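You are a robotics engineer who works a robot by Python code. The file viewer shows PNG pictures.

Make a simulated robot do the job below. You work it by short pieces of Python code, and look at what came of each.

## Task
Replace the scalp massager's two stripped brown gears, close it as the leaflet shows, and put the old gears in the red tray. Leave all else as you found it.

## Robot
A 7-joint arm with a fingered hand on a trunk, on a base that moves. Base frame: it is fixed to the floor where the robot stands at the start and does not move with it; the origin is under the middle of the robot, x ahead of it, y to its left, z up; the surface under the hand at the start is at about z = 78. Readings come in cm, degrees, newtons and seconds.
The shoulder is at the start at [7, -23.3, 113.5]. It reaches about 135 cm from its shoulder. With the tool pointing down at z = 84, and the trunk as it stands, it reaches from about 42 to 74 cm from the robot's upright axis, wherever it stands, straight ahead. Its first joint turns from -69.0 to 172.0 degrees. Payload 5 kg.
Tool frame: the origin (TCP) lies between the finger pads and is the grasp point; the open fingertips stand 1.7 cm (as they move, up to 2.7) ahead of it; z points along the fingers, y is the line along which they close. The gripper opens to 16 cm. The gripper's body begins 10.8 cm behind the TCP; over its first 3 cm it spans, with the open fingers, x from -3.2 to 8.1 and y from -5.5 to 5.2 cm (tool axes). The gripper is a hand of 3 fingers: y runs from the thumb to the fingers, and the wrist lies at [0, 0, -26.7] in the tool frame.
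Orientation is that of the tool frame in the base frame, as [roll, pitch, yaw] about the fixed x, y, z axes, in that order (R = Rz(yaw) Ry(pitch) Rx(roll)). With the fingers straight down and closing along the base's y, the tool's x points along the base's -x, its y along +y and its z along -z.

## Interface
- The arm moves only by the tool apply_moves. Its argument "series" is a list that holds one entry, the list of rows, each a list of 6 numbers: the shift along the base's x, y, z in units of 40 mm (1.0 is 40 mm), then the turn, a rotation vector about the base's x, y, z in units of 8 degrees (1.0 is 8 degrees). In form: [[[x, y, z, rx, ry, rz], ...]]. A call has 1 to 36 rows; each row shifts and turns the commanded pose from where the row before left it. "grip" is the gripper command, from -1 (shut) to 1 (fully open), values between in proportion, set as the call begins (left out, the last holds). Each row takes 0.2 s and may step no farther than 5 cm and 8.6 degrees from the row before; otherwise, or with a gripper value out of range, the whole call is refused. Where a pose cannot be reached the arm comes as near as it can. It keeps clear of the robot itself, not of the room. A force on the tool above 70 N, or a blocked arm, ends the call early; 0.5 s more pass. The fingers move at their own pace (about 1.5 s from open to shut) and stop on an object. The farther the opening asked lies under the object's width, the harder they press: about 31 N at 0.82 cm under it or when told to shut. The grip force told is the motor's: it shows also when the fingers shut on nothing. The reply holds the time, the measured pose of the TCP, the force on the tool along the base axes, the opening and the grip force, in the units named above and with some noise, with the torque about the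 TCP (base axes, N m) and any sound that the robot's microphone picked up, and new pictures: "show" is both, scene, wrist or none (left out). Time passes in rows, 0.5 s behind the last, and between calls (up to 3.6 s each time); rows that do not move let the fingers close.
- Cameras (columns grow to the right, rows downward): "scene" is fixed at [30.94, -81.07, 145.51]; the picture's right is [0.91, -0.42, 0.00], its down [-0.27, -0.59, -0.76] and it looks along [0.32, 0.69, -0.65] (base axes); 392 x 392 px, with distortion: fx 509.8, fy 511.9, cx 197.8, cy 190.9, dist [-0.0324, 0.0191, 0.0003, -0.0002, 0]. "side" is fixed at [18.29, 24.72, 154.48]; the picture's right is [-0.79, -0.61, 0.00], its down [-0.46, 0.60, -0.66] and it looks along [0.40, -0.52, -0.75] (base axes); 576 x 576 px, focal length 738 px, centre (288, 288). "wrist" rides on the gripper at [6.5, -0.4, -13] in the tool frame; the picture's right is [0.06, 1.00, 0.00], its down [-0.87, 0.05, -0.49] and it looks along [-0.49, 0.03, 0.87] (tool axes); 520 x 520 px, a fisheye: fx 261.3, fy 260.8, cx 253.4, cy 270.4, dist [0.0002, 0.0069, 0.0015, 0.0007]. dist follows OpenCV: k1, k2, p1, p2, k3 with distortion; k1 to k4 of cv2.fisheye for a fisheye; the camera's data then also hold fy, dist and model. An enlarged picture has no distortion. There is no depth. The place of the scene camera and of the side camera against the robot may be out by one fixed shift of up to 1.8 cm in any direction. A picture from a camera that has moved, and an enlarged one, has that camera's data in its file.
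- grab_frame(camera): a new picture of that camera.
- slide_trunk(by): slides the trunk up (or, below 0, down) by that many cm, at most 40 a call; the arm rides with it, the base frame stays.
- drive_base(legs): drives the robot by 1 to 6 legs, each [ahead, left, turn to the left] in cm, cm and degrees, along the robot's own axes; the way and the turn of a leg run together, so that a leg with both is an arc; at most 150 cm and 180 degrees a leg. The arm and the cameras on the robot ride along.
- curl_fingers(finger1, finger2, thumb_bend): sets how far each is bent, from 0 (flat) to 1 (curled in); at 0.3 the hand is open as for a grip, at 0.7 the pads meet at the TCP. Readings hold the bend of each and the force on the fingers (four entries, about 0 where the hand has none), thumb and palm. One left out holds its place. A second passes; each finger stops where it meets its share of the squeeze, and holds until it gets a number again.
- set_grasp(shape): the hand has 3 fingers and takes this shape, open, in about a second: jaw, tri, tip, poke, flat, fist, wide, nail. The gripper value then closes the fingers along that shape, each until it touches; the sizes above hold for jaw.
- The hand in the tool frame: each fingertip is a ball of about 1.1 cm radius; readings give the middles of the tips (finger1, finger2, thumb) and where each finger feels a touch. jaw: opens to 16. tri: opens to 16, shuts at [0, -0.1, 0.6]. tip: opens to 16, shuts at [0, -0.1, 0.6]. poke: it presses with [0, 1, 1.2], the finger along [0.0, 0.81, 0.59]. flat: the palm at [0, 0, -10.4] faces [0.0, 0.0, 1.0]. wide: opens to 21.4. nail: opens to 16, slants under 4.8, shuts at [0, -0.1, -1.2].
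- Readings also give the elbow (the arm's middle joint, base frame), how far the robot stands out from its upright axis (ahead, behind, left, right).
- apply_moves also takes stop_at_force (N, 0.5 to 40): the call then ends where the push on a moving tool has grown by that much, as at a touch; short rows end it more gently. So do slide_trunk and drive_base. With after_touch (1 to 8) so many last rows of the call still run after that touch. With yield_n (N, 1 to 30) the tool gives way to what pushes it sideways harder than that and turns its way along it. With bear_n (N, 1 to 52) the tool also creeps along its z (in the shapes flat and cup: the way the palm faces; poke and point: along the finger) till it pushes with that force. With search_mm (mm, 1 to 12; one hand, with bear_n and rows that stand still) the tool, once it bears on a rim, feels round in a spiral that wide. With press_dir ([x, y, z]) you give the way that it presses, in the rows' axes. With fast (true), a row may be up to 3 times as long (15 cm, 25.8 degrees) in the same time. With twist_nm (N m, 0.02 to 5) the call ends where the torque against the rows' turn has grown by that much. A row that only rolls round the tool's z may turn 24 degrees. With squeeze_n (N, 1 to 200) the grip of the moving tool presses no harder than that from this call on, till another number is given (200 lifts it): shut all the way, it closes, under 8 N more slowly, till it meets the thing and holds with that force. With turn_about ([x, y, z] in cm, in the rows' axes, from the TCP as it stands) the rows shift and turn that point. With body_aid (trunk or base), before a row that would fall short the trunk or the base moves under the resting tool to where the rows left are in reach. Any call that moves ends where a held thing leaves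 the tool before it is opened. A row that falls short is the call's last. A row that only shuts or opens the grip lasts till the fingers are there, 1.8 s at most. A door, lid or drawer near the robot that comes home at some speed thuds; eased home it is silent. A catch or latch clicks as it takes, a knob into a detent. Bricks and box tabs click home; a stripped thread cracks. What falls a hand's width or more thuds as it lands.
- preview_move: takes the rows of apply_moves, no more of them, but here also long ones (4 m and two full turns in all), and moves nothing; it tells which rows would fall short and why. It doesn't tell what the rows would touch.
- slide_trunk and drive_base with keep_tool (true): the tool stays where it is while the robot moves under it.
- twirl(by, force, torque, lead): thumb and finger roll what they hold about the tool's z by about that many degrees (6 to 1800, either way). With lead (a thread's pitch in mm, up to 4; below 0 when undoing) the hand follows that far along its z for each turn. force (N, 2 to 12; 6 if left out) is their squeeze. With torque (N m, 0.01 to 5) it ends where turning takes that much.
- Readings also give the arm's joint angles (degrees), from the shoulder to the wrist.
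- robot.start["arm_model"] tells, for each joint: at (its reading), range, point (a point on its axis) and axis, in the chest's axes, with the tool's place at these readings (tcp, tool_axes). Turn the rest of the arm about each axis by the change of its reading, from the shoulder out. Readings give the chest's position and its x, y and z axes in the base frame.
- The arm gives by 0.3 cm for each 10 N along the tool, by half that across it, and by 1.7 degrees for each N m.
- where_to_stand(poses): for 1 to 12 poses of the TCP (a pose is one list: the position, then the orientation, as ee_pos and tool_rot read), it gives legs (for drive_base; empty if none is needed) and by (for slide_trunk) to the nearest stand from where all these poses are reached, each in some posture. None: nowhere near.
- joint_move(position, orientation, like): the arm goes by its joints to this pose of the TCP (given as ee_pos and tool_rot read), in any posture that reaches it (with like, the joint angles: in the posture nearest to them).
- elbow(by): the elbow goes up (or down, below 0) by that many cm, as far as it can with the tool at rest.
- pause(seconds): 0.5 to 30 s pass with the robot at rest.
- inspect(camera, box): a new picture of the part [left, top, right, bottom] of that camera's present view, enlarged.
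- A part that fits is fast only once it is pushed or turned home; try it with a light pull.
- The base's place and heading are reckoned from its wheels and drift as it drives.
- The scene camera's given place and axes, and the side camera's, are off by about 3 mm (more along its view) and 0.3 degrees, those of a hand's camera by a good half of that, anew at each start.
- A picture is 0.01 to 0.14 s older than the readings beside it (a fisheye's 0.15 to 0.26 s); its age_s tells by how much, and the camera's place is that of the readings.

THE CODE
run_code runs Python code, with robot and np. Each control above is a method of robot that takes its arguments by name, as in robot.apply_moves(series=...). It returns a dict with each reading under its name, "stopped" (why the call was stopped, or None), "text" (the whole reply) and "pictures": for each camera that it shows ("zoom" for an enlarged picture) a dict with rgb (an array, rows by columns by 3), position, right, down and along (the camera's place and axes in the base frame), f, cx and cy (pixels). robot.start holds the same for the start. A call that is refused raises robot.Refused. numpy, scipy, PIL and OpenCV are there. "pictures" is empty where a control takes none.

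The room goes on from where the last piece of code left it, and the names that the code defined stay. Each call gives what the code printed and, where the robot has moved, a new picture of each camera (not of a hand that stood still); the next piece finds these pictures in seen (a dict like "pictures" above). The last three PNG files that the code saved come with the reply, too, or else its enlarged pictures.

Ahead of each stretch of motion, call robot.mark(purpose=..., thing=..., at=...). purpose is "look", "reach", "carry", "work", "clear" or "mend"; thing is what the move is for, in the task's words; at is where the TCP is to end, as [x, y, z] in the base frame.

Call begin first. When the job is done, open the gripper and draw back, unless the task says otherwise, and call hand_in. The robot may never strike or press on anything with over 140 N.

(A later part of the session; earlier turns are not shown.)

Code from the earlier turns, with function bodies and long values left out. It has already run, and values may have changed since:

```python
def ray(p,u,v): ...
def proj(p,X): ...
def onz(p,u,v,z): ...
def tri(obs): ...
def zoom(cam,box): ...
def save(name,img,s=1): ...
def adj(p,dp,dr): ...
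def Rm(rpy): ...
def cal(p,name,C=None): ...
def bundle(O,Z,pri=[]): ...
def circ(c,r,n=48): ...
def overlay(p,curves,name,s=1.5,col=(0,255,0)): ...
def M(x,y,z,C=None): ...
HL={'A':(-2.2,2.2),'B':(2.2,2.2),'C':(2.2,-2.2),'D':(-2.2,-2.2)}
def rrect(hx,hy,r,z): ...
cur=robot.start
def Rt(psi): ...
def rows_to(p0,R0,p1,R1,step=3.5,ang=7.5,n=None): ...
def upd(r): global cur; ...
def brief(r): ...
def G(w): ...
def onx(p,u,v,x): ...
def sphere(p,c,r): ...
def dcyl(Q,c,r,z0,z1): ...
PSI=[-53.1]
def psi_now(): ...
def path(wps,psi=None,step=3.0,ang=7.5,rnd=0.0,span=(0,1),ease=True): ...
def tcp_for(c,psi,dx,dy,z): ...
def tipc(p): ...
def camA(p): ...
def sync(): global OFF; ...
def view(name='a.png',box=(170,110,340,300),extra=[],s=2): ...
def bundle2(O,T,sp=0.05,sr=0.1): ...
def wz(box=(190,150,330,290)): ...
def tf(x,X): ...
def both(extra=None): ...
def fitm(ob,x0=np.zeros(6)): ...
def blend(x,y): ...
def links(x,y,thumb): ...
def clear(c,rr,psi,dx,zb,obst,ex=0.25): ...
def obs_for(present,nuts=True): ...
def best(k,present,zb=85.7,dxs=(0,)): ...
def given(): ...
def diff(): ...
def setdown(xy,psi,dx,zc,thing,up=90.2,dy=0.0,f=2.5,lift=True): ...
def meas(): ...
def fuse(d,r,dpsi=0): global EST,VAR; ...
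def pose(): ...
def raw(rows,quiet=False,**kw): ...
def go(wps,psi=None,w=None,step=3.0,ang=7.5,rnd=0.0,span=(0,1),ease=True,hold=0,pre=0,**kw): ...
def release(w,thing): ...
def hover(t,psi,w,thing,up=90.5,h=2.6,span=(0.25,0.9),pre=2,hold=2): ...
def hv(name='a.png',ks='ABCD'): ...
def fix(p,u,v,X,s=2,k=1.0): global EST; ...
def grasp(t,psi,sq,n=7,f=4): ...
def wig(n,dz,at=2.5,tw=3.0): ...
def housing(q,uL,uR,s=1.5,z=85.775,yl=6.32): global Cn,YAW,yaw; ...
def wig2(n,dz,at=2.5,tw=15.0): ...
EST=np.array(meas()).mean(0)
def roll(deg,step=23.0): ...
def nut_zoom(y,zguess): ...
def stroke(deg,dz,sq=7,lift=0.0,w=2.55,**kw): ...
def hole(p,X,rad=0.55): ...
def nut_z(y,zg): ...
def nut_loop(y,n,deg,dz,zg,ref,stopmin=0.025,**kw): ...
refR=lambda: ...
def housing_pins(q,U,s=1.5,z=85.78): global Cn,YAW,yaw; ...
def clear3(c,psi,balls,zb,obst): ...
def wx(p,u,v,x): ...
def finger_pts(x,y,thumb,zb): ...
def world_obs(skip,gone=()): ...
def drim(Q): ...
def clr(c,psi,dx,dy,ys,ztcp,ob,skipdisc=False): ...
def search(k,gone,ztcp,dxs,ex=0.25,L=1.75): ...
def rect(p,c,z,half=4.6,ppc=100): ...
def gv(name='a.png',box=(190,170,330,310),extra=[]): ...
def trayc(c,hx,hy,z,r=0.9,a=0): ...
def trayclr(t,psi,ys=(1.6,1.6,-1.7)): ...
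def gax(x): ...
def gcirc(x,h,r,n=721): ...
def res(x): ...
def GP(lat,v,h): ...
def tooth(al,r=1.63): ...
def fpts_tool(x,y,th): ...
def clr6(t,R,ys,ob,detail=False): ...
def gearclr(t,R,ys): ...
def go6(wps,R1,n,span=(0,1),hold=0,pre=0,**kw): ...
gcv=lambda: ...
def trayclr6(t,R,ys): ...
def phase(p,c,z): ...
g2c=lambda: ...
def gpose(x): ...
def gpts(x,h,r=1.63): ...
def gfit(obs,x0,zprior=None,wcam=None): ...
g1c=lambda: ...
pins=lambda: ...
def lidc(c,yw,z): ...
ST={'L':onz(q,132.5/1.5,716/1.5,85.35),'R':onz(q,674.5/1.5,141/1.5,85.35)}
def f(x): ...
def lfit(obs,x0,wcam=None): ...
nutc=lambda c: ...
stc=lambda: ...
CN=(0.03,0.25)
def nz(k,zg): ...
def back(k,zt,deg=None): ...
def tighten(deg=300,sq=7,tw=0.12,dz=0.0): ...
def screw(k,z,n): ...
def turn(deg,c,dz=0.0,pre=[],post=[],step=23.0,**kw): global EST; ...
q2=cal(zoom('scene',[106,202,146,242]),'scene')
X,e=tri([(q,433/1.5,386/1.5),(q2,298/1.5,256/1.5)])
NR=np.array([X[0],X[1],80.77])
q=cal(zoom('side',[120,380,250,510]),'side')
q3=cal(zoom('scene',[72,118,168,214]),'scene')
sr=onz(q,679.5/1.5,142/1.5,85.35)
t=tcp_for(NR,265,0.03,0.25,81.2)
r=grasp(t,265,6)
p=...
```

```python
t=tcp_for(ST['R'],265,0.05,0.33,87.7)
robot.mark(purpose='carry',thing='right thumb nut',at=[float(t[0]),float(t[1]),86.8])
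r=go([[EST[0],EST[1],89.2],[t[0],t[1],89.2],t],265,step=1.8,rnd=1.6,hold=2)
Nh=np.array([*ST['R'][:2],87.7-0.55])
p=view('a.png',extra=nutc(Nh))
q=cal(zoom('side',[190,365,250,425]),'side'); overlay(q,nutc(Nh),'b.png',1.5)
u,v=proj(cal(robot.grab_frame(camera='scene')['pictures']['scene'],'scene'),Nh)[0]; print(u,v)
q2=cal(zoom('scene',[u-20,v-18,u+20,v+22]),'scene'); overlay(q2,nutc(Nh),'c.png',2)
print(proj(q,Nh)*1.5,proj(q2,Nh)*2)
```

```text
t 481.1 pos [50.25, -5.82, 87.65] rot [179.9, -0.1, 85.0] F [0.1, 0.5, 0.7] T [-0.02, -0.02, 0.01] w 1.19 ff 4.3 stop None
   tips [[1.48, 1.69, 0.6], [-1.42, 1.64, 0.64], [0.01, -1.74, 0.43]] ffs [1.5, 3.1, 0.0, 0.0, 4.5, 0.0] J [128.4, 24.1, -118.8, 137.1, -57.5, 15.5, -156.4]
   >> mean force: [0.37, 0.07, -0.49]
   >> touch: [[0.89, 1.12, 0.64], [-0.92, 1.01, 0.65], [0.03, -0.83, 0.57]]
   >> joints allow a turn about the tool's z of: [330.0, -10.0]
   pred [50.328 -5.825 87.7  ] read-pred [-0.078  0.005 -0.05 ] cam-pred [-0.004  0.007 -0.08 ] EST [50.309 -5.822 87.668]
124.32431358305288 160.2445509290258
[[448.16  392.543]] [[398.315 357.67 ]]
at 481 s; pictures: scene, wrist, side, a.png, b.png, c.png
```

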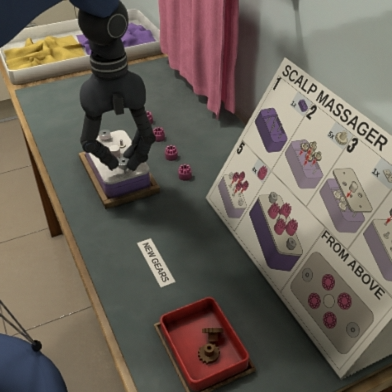

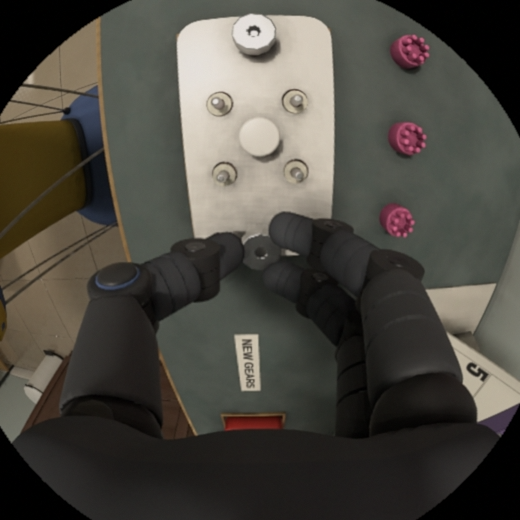

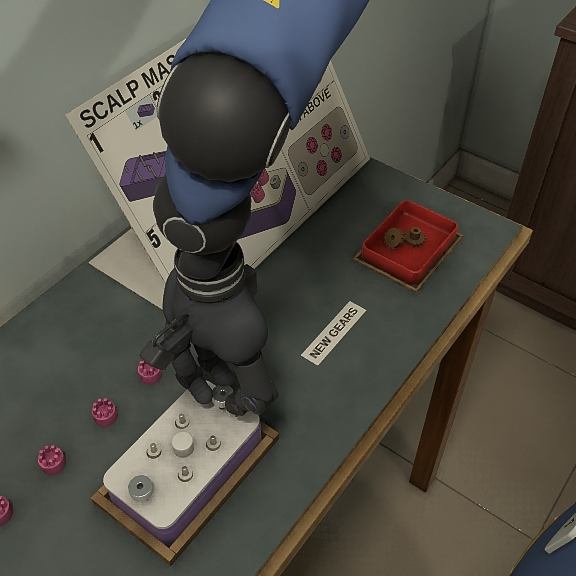

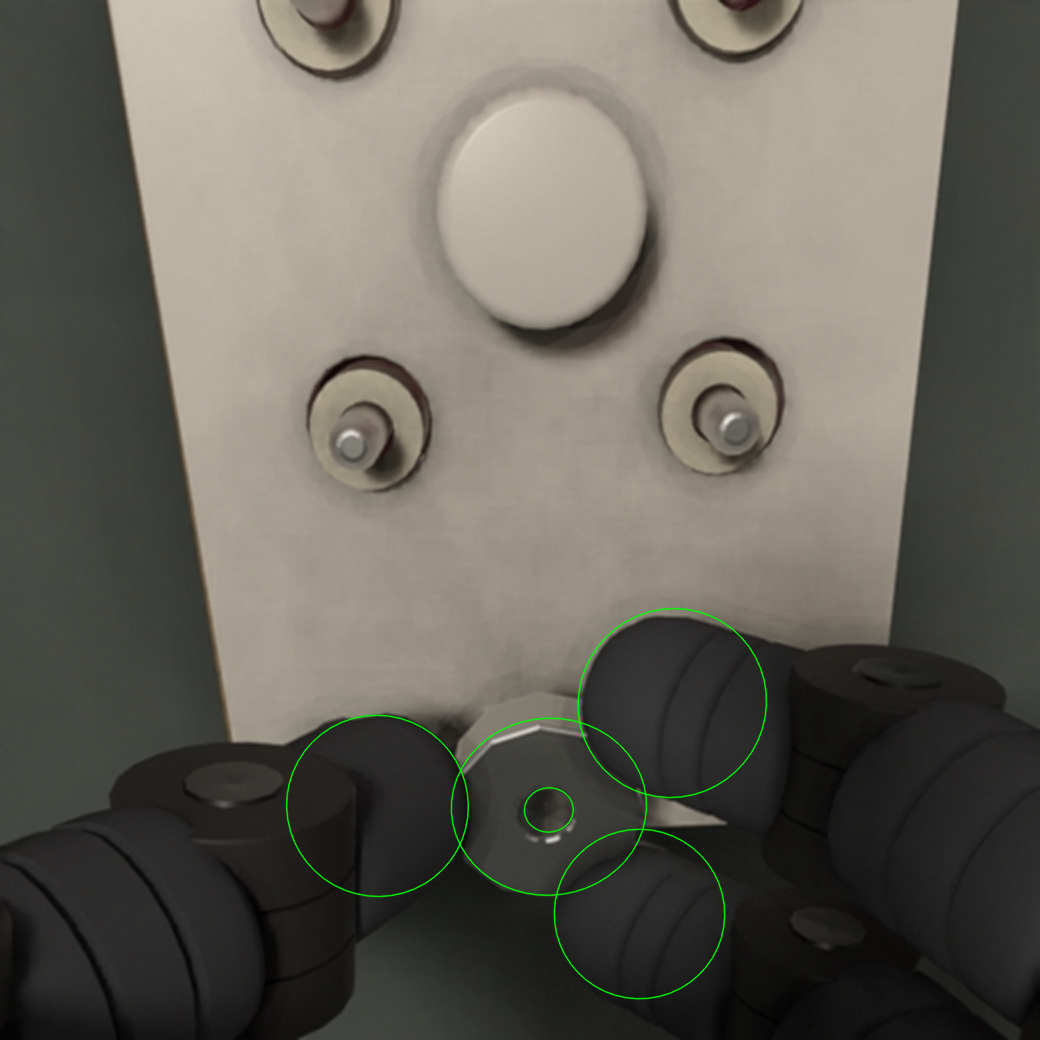

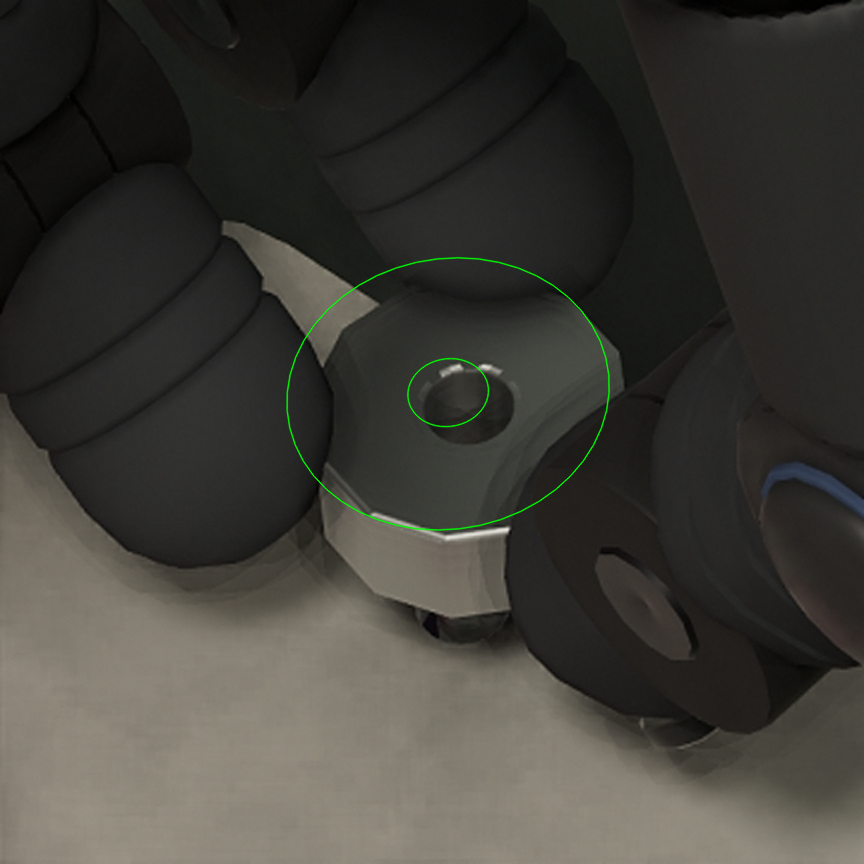

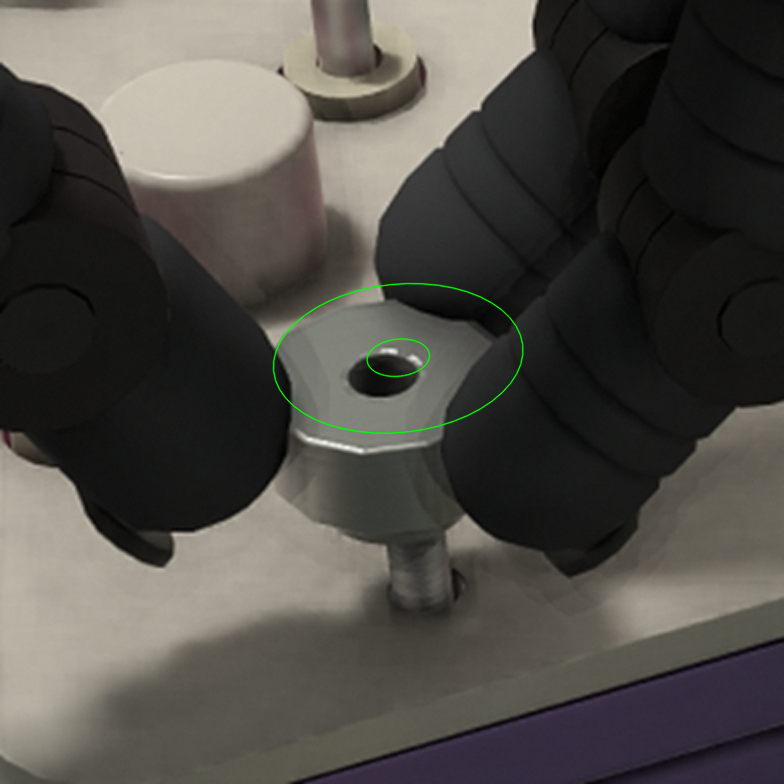

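```python
X,e=tri([(q,468/1.5,403/1.5),(q2,384.5/2,373/2)]); print(X,e,X-ST['R'], Rt(265).inv().apply(X-EST))
```

```text
[50.503 -5.859 87.069] [0.014, 0.014] [-0.158 -0.056  1.719] [-0.02   0.197  0.599]
at 481 s; pictures: none, as the robot has not moved
```

```python
d=(ST['R']-X)*[1,1,0]*0.9
r=raw([[d[0]/4,d[1]/4,0,0,0,0],[0]*6]+[[0,0,-0.15/4,0,0,0]]*6+[[0]*6],stop_at_force=2)
def nutlook(zt):
    global q,q2
    Nh=np.array([*ST['R'][:2],zt])
    q=cal(zoom('side',[190,365,250,425]),'side'); overlay(q,nutc(Nh),'b.png',1.5)
    q2=cal(zoom('scene',[104,142,144,182]),'scene'); overlay(q2,nutc(Nh),'c.png',2)
    print(proj(q,Nh)*1.5,proj(q2,Nh)*2)
nutlook(EST[2]-0.6)
```

```text
t 483.3 pos [50.51, -5.68, 86.69] rot [179.9, -0.1, 85.0] F [-0.3, -2.8, -2.1] T [0.02, 0.06, 0.01] w 1.1 ff 5.9 stop stopped in row 9: the force on the tool changed by as much as was asked; the commanded pose now lies on the row's line, as far along as the tool got
   tips [[1.48, 1.69, 0.6], [-1.53, 1.63, 0.61], [-0.03, -1.86, 0.54]] ffs [1.2, 4.8, 0.0, 0.0, 5.5, 0.1] J [127.5, 23.7, -119.1, 136.7, -57.5, 14.7, -156.6]
   >> touch: [[0.84, 1.0, 0.58], [-0.86, 1.01, 0.62], [-0.08, -0.82, 0.66]]
   >> joints allow a turn about the tool's z of: [330.0, -10.0]
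   >> stopped in row 9: the force on the tool changed by as much as was asked; the commanded pose now lies on the row's line, as far along as the tool got
   pred [50.451 -5.772 86.768] read-pred [ 0.059  0.092 -0.078] cam-pred [0.012 0.014 0.081] EST [50.464 -5.753 86.77 ]
[[457.298 464.494]] [[407.907 438.225]]
at 483 s; pictures: scene, wrist, side, b.png, c.png
```

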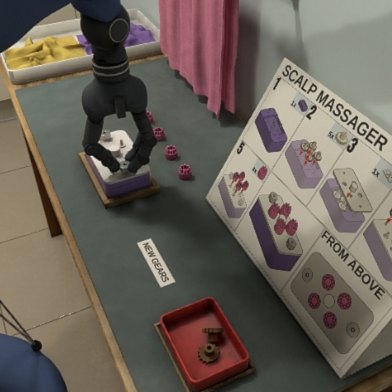

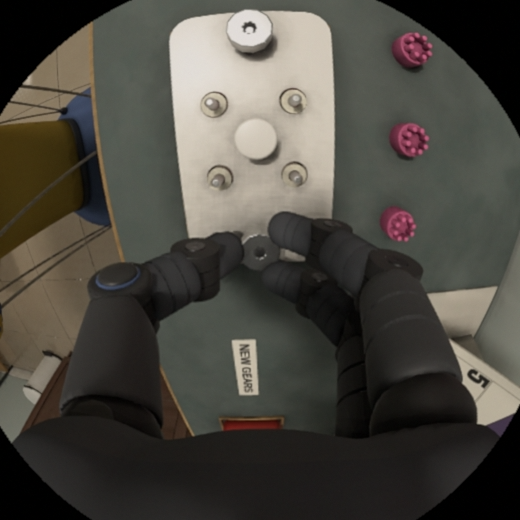

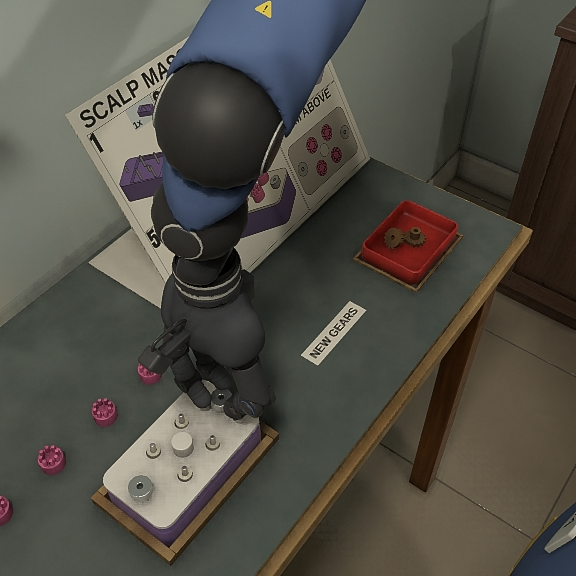

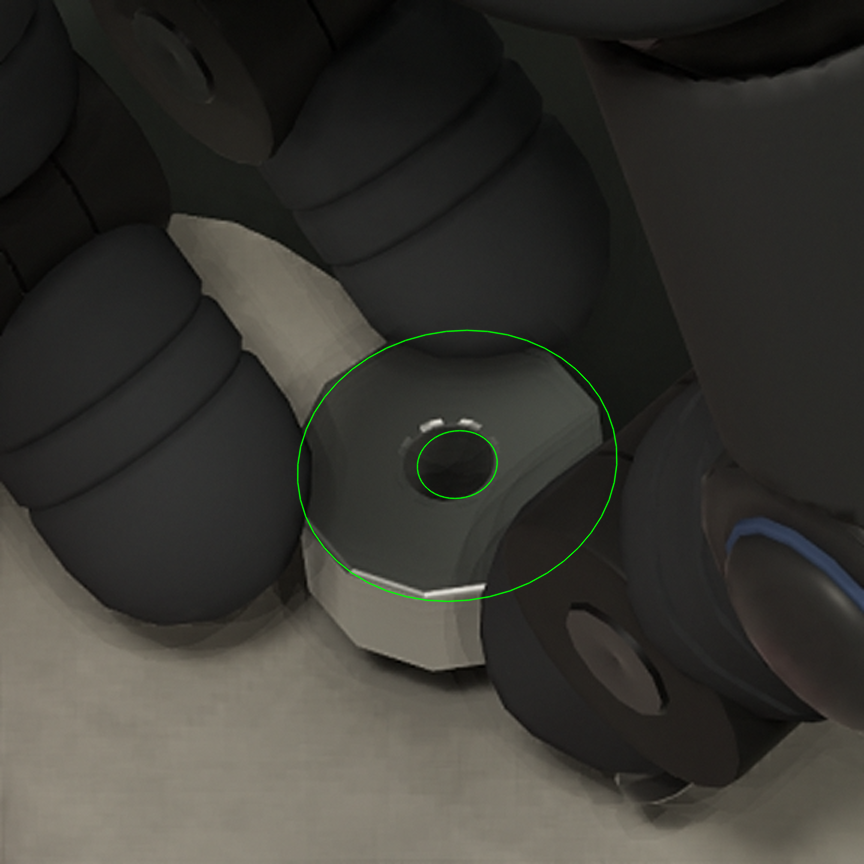

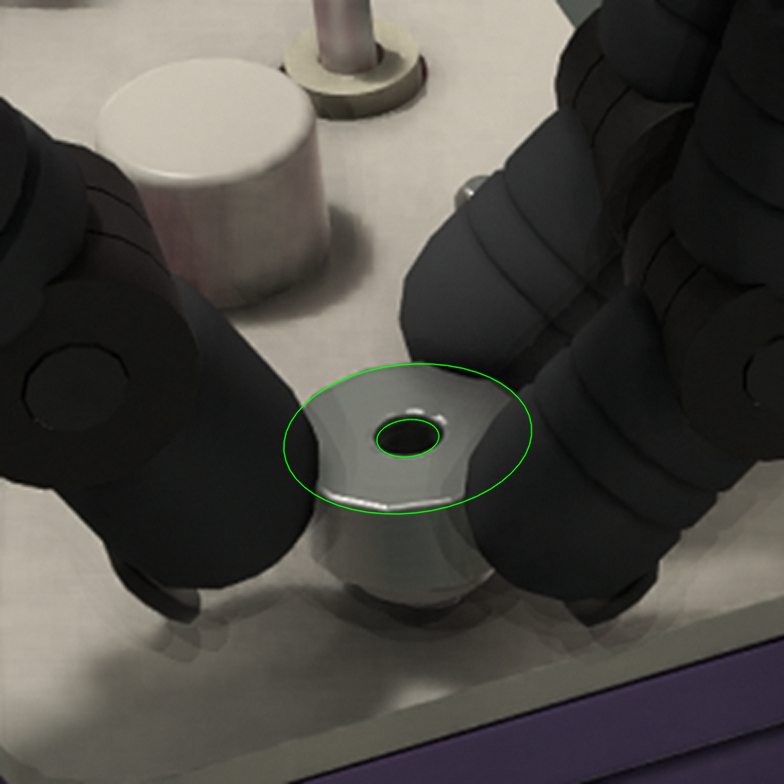

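```python
X,e=tri([(q,449/1.5,461/1.5),(q2,409/2,434/2)]); print(X,e,X-ST['R'], Rt(265).inv().apply(X-EST))
robot.mark(purpose='work',thing='right thumb nut',at=[float(EST[0]),float(EST[1]),86.3])
r=turn(-300,(0.0,0.22),pre=[[0,-0.03/4,0,0,0,0]],twist_nm=0.15)
print(r['text'])
```

```text
[50.695 -5.772 86.205] [0.014, 0.014] [0.034 0.031 0.855] [0.001 0.232 0.565]
t 486.8 pos [50.57, -5.97, 86.82] rot [179.8, 0.2, 144.8] F [0.2, -2.1, -1.5] T [-0.02, -0.02, 0.03] w 1.08 ff 5.6 stop None
   tips [[1.5, 1.63, 0.64], [-1.54, 1.4, 0.61], [-0.03, -1.86, 0.54]] ffs [1.2, 3.9, 0.0, 0.0, 5.2, 0.0] J [122.1, 26.6, -112.4, 136.8, -64.8, 14.0, 143.1]
   >> touch: [[0.78, 0.99, 0.77], [-1.02, 0.8, 0.84], [-0.01, -0.93, 0.9]]
   >> joints allow a turn about the tool's z of: [30.0, -310.0]
   psi -35.0 EST [50.615 -5.965 86.916]
t: 486.8
ee_pos: [50.57, -5.97, 86.82]
tool_rot: [179.8, 0.2, 144.8]
ft_force: [0.2, -2.1, -1.5]
ft_torque: [-0.02, -0.02, 0.03]
gripper_width: 1.08
finger_force: 5.6
shape: tip
bend: [0.67, 0.68, 0.68]
finger forces: [1.2, 3.9, 0.0, 0.0, 5.2, 0.0]
fingertips: [[1.5, 1.63, 0.64], [-1.54, 1.4, 0.61], [-0.03, -1.86, 0.54]]
touch: [[0.78, 0.99, 0.77], [-1.02, 0.8, 0.84], [-0.01, -0.93, 0.9]]
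joint angles: [122.1, 26.6, -112.4, 136.8, -64.8, 14.0, 143.1]
elbow: [51.25, -45.41, 139.58]
joints allow a turn about the tool's z of: [30.0, -310.0]
trunk travel left (down, up): [-52.5, 41.5]
robot x, y, heading: [-0.05, 0.41, -0.3]
stands out: [61.4, 28.0, 28.0, 54.9]
chest position: [0.44, -0.24, 113.27]
chest axes: [[1.0, 0.0, -0.004], [0.0, 1.0, 0.0031], [0.004, -0.0031, 1.0]]
at 487 s; pictures: scene, wrist, side
```

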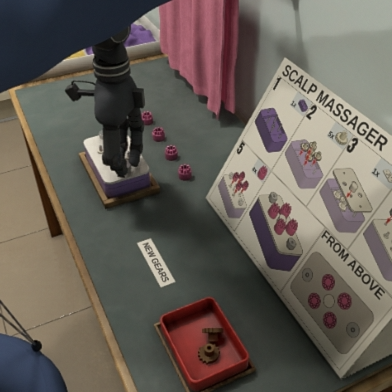

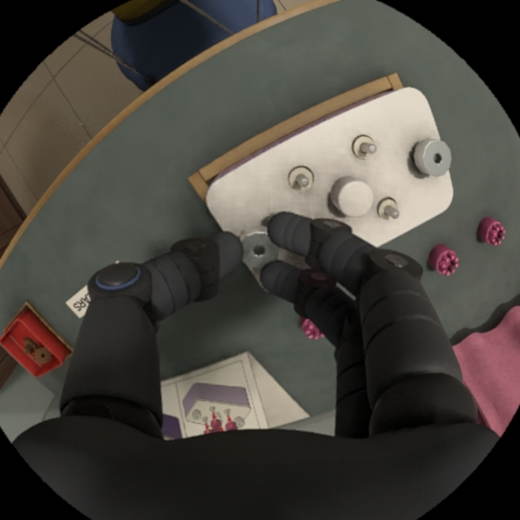

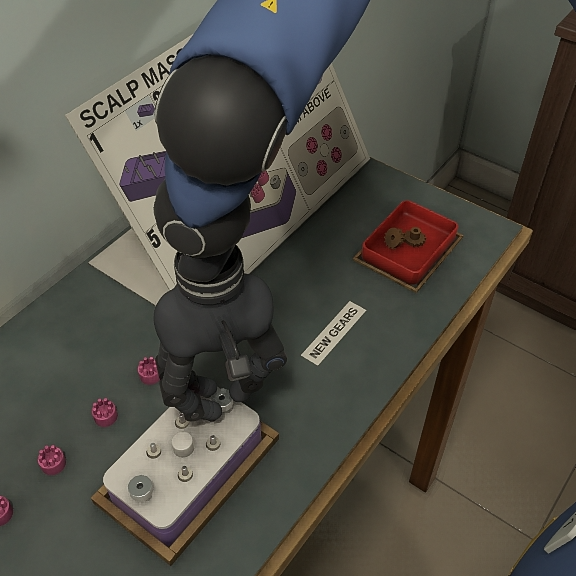

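```python
r=back('R',86.55)
z,pz=nz('R',86.05); print(z)
overlay(pz,nutc(M(0,-6.335,z)),'c.png',2)
```

```text
back t 491.6 EST [50.45  -5.689 86.463] ffs [0.0, 0.0, 0.0, 0.0, 0.1, 0.0] None
86.10225817548823
at 492 s; pictures: scene, wrist, side, c.png
```

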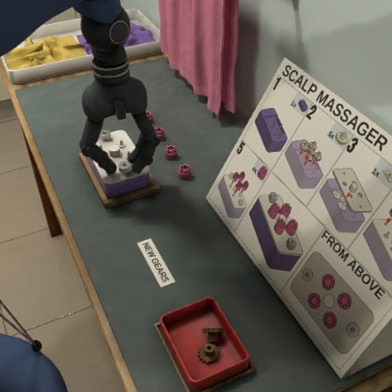

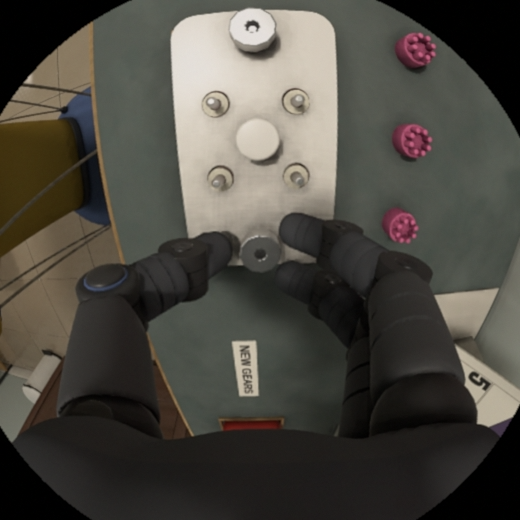

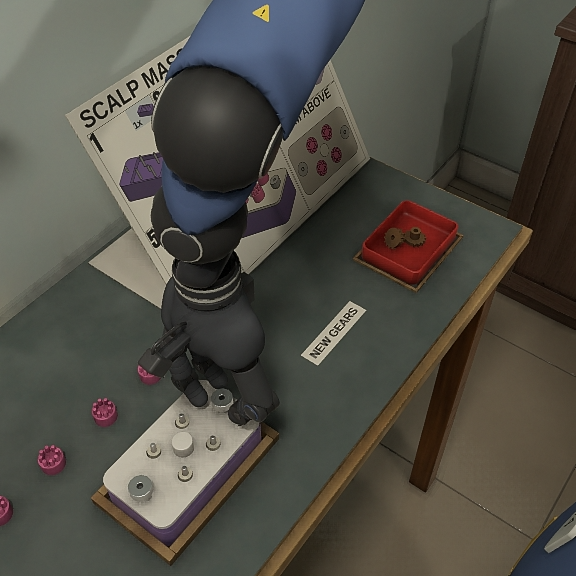

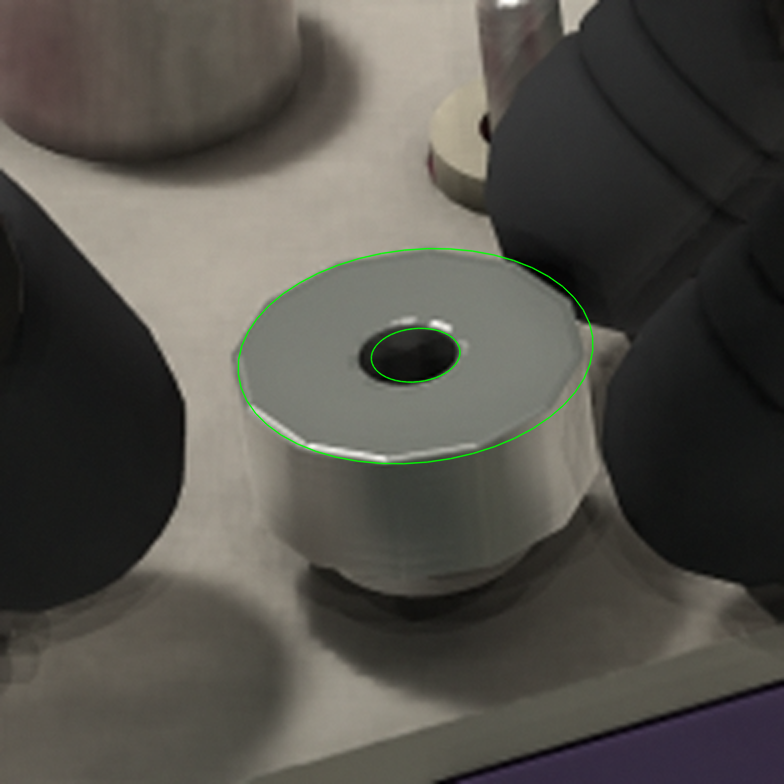

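```python
r,z,pz=screw('R',z-0.06,3)
if pz is not None: overlay(pz,nutc(M(0,-6.335,z)),'c.png',2)
```

```text
turn t 496.0 psi -35 F [0.0, -0.6, 0.1] T [-0.02, 0.01, 0.0] ffs [3.1, 3.2, 0.0, 0.0, 5.7, 0.0] [] None
back t 500.6 EST [50.357 -5.927 86.585] ffs [0.0, 0.0, 0.0, 0.1, 0.1, 0.0] None
  nut z 86.047
at 501 s; pictures: scene, wrist, side, c.png
```

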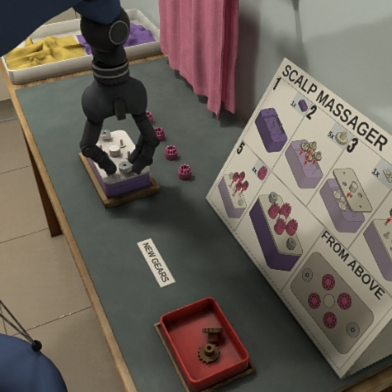

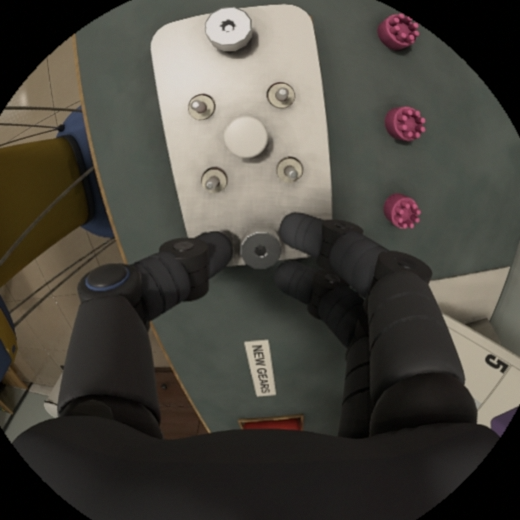

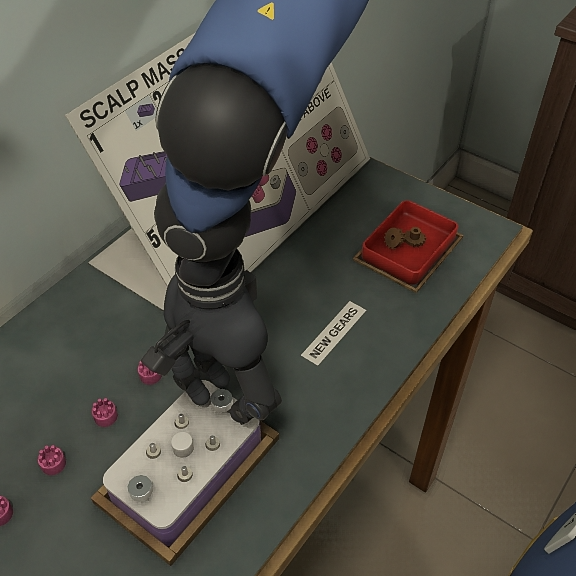

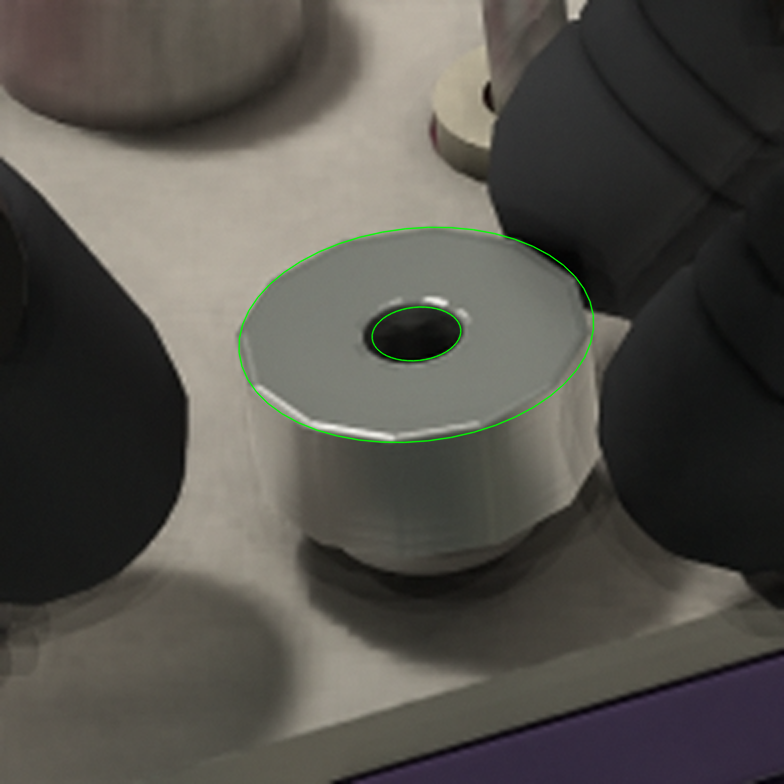

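```python
print(cur['tool_rot'],cur['joint angles'],cur['ee_pos'],PSI,psi_now()); print(r['text'])
```

```text
[-179.9, 0.1, 85.3] [127.1, 24.1, -119.0, 136.9, -57.8, 14.4, -157.0] [50.36, -5.9, 86.65] [np.float64(264.8)] 265.3
t: 500.6
ee_pos: [50.36, -5.9, 86.65]
tool_rot: [-179.9, 0.1, 85.3]
ft_force: [-0.5, 0.1, -0.7]
ft_torque: [-0.01, -0.01, 0.0]
gripper_width: 2.48
finger_force: 0.0
shape: tip
bend: [0.64, 0.64, 0.64]
finger forces: [0.0, 0.0, 0.0, 0.1, 0.1, 0.0]
fingertips: [[1.51, 2.29, 0.57], [-1.52, 2.23, 0.56], [-0.05, -2.38, 0.51]]
joint angles: [127.1, 24.1, -119.0, 136.9, -57.8, 14.4, -157.0]
elbow: [50.2, -43.28, 143.75]
joints allow a turn about the tool's z of: [330.0, -10.0]
trunk travel left (down, up): [-52.5, 41.5]
robot x, y, heading: [-0.05, 0.41, -0.3]
stands out: [60.0, 28.0, 28.0, 53.1]
chest position: [0.49, -0.38, 113.43]
chest axes: [[1.0, 0.0001, -0.0038], [-0.0001, 1.0, 0.003], [0.0038, -0.003, 1.0]]
at 501 s; pictures: none, as the robot has not moved
```

```python
for i in range(3):
    r=tighten(dz=float(np.clip(z+0.45-EST[2],-0.2,0.1)))
    if r['stopped'] or 'heard' in r['text']: break
    r=back('R',z+0.45-0.08); z,pz=nz('R',z-0.07); print('  nut z',round(z,3))
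    if r['stopped']: break
overlay(pz,nutc(M(0,-6.335,z)),'c.png',2)
```

```text
turn t 505.0 psi -35 F [0.7, -3.6, -0.2] T [-0.04, -0.02, 0.0] ffs [3.8, 3.7, 0.0, 0.1, 6.4, 0.1] [] None
back t 509.6 EST [50.51  -5.814 86.441] ffs [0.0, 0.0, 0.0, 0.0, 0.0, 0.0] None
  nut z 85.958
turn t 514.4 psi -35 F [1.3, 1.1, 0.6] T [0.02, -0.02, 0.01] ffs [3.5, 3.9, 0.0, 0.1, 4.8, 0.1] [] None
back t 519.1 EST [50.403 -5.912 86.3  ] ffs [0.0, 0.1, 0.1, 0.1, 0.1, 0.1] None
  nut z 85.872
turn t 523.8 psi -35 F [2.6, -1.1, 0.0] T [-0.02, -0.04, 0.0] ffs [2.6, 4.2, 0.0, 0.0, 4.7, 0.1] [] None
back t 528.6 EST [50.464 -5.824 86.372] ffs [0.0, 0.0, 0.0, 0.0, 0.1, 0.0] None
  nut z 85.777
at 529 s; pictures: scene, wrist, side, c.png
```

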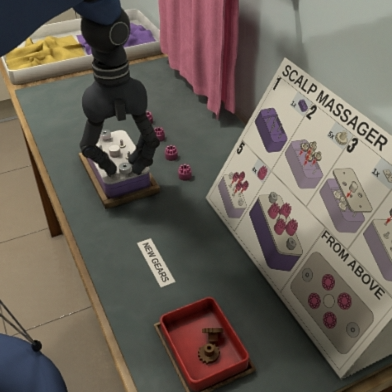

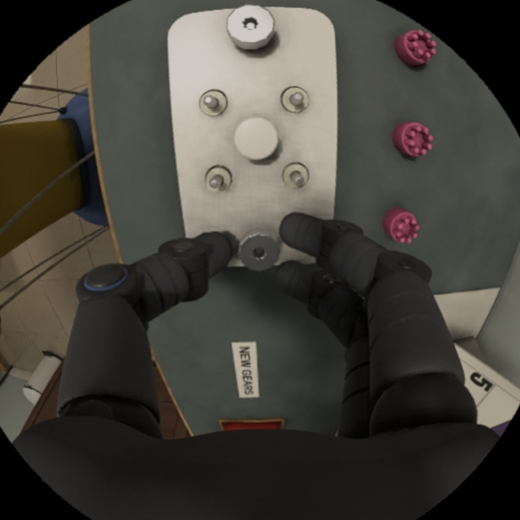

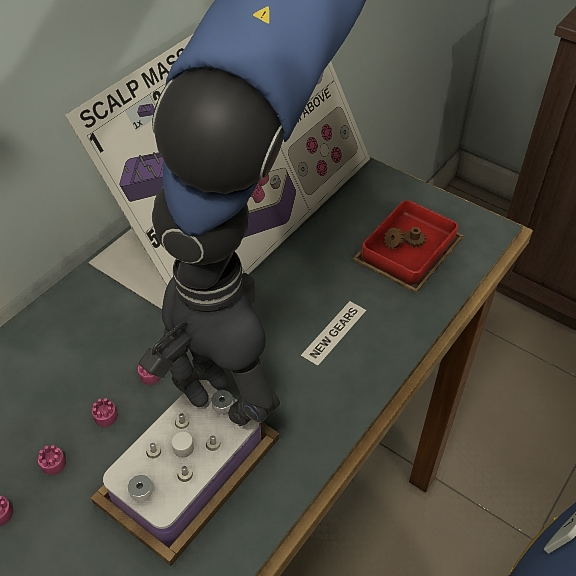

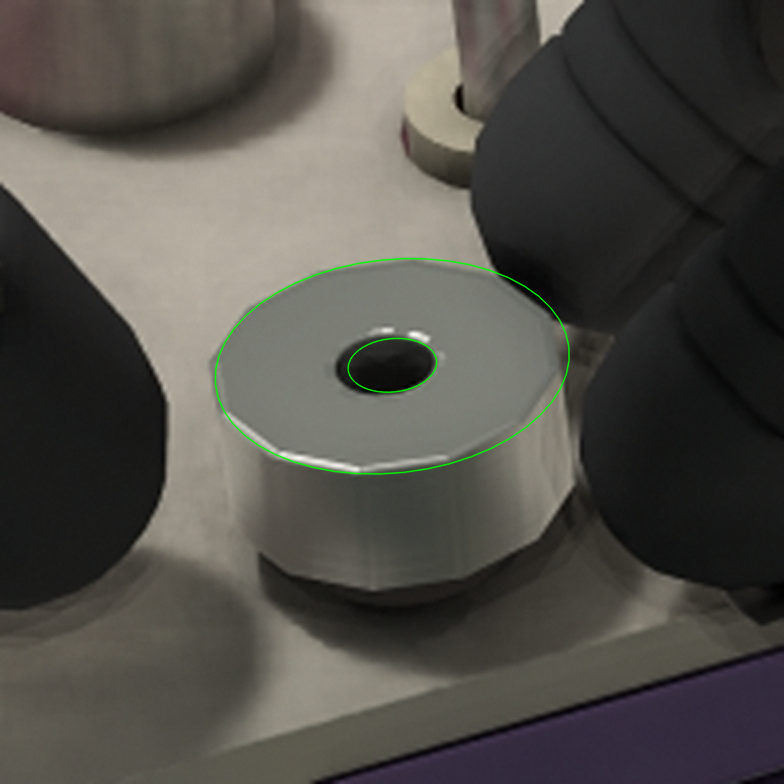

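```python
r=turn(-290,CN,pre=[[0]*6]*5,step=10,grip=-1,squeeze_n=11,twist_nm=0.14)
print(r['text'])
p=view('a.png')
```

```text
t 532.9 pos [50.65, -5.46, 86.38] rot [-180.0, 0.1, 16.6] F [2.9, 1.2, -0.2] T [0.05, -0.01, 0.1] w 1.52 ff 11.2 stop stopped in row 13: the torque grew by the amount asked; the commanded pose is now the measured one
   tips [[1.52, 1.44, 0.5], [-1.59, 1.64, 0.58], [0.01, -1.73, 0.28]] ffs [8.8, 4.5, 0.0, 0.0, 8.7, 0.1] J [125.4, 24.3, -117.6, 136.4, -59.3, 14.1, -88.5]
   >> touch: [[0.91, 0.92, 0.48], [-0.9, 1.05, 0.59], [0.06, -0.76, 0.55]]
   >> joints allow a turn about the tool's z of: [260.0, -80.0]
   >> stopped in row 13: the torque grew by the amount asked; the commanded pose is now the measured one
   psi 196.6 EST [50.625 -5.556 86.335]
t: 532.9
ee_pos: [50.65, -5.46, 86.38]
tool_rot: [-180.0, 0.1, 16.6]
ft_force: [2.9, 1.2, -0.2]
ft_torque: [0.05, -0.01, 0.1]
gripper_width: 1.52
finger_force: 11.2
shape: tip
bend: [0.68, 0.67, 0.66]
finger forces: [8.8, 4.5, 0.0, 0.0, 8.7, 0.1]
fingertips: [[1.52, 1.44, 0.5], [-1.59, 1.64, 0.58], [0.01, -1.73, 0.28]]
touch: [[0.91, 0.92, 0.48], [-0.9, 1.05, 0.59], [0.06, -0.76, 0.55]]
joint angles: [125.4, 24.3, -117.6, 136.4, -59.3, 14.1, -88.5]
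elbow: [50.66, -43.06, 142.64]
joints allow a turn about the tool's z of: [260.0, -80.0]
trunk travel left (down, up): [-52.6, 41.4]
robot x, y, heading: [-0.05, 0.41, -0.3]
stands out: [60.7, 28.0, 28.0, 53.1]
chest position: [0.44, -0.24, 113.55]
chest axes: [[1.0, 0.0, -0.0041], [0.0, 1.0, 0.0027], [0.0041, -0.0027, 1.0]]
stopped in row 13: the torque grew by the amount asked; the commanded pose is now the measured one
at 533 s; pictures: scene, wrist, side, a.png
```

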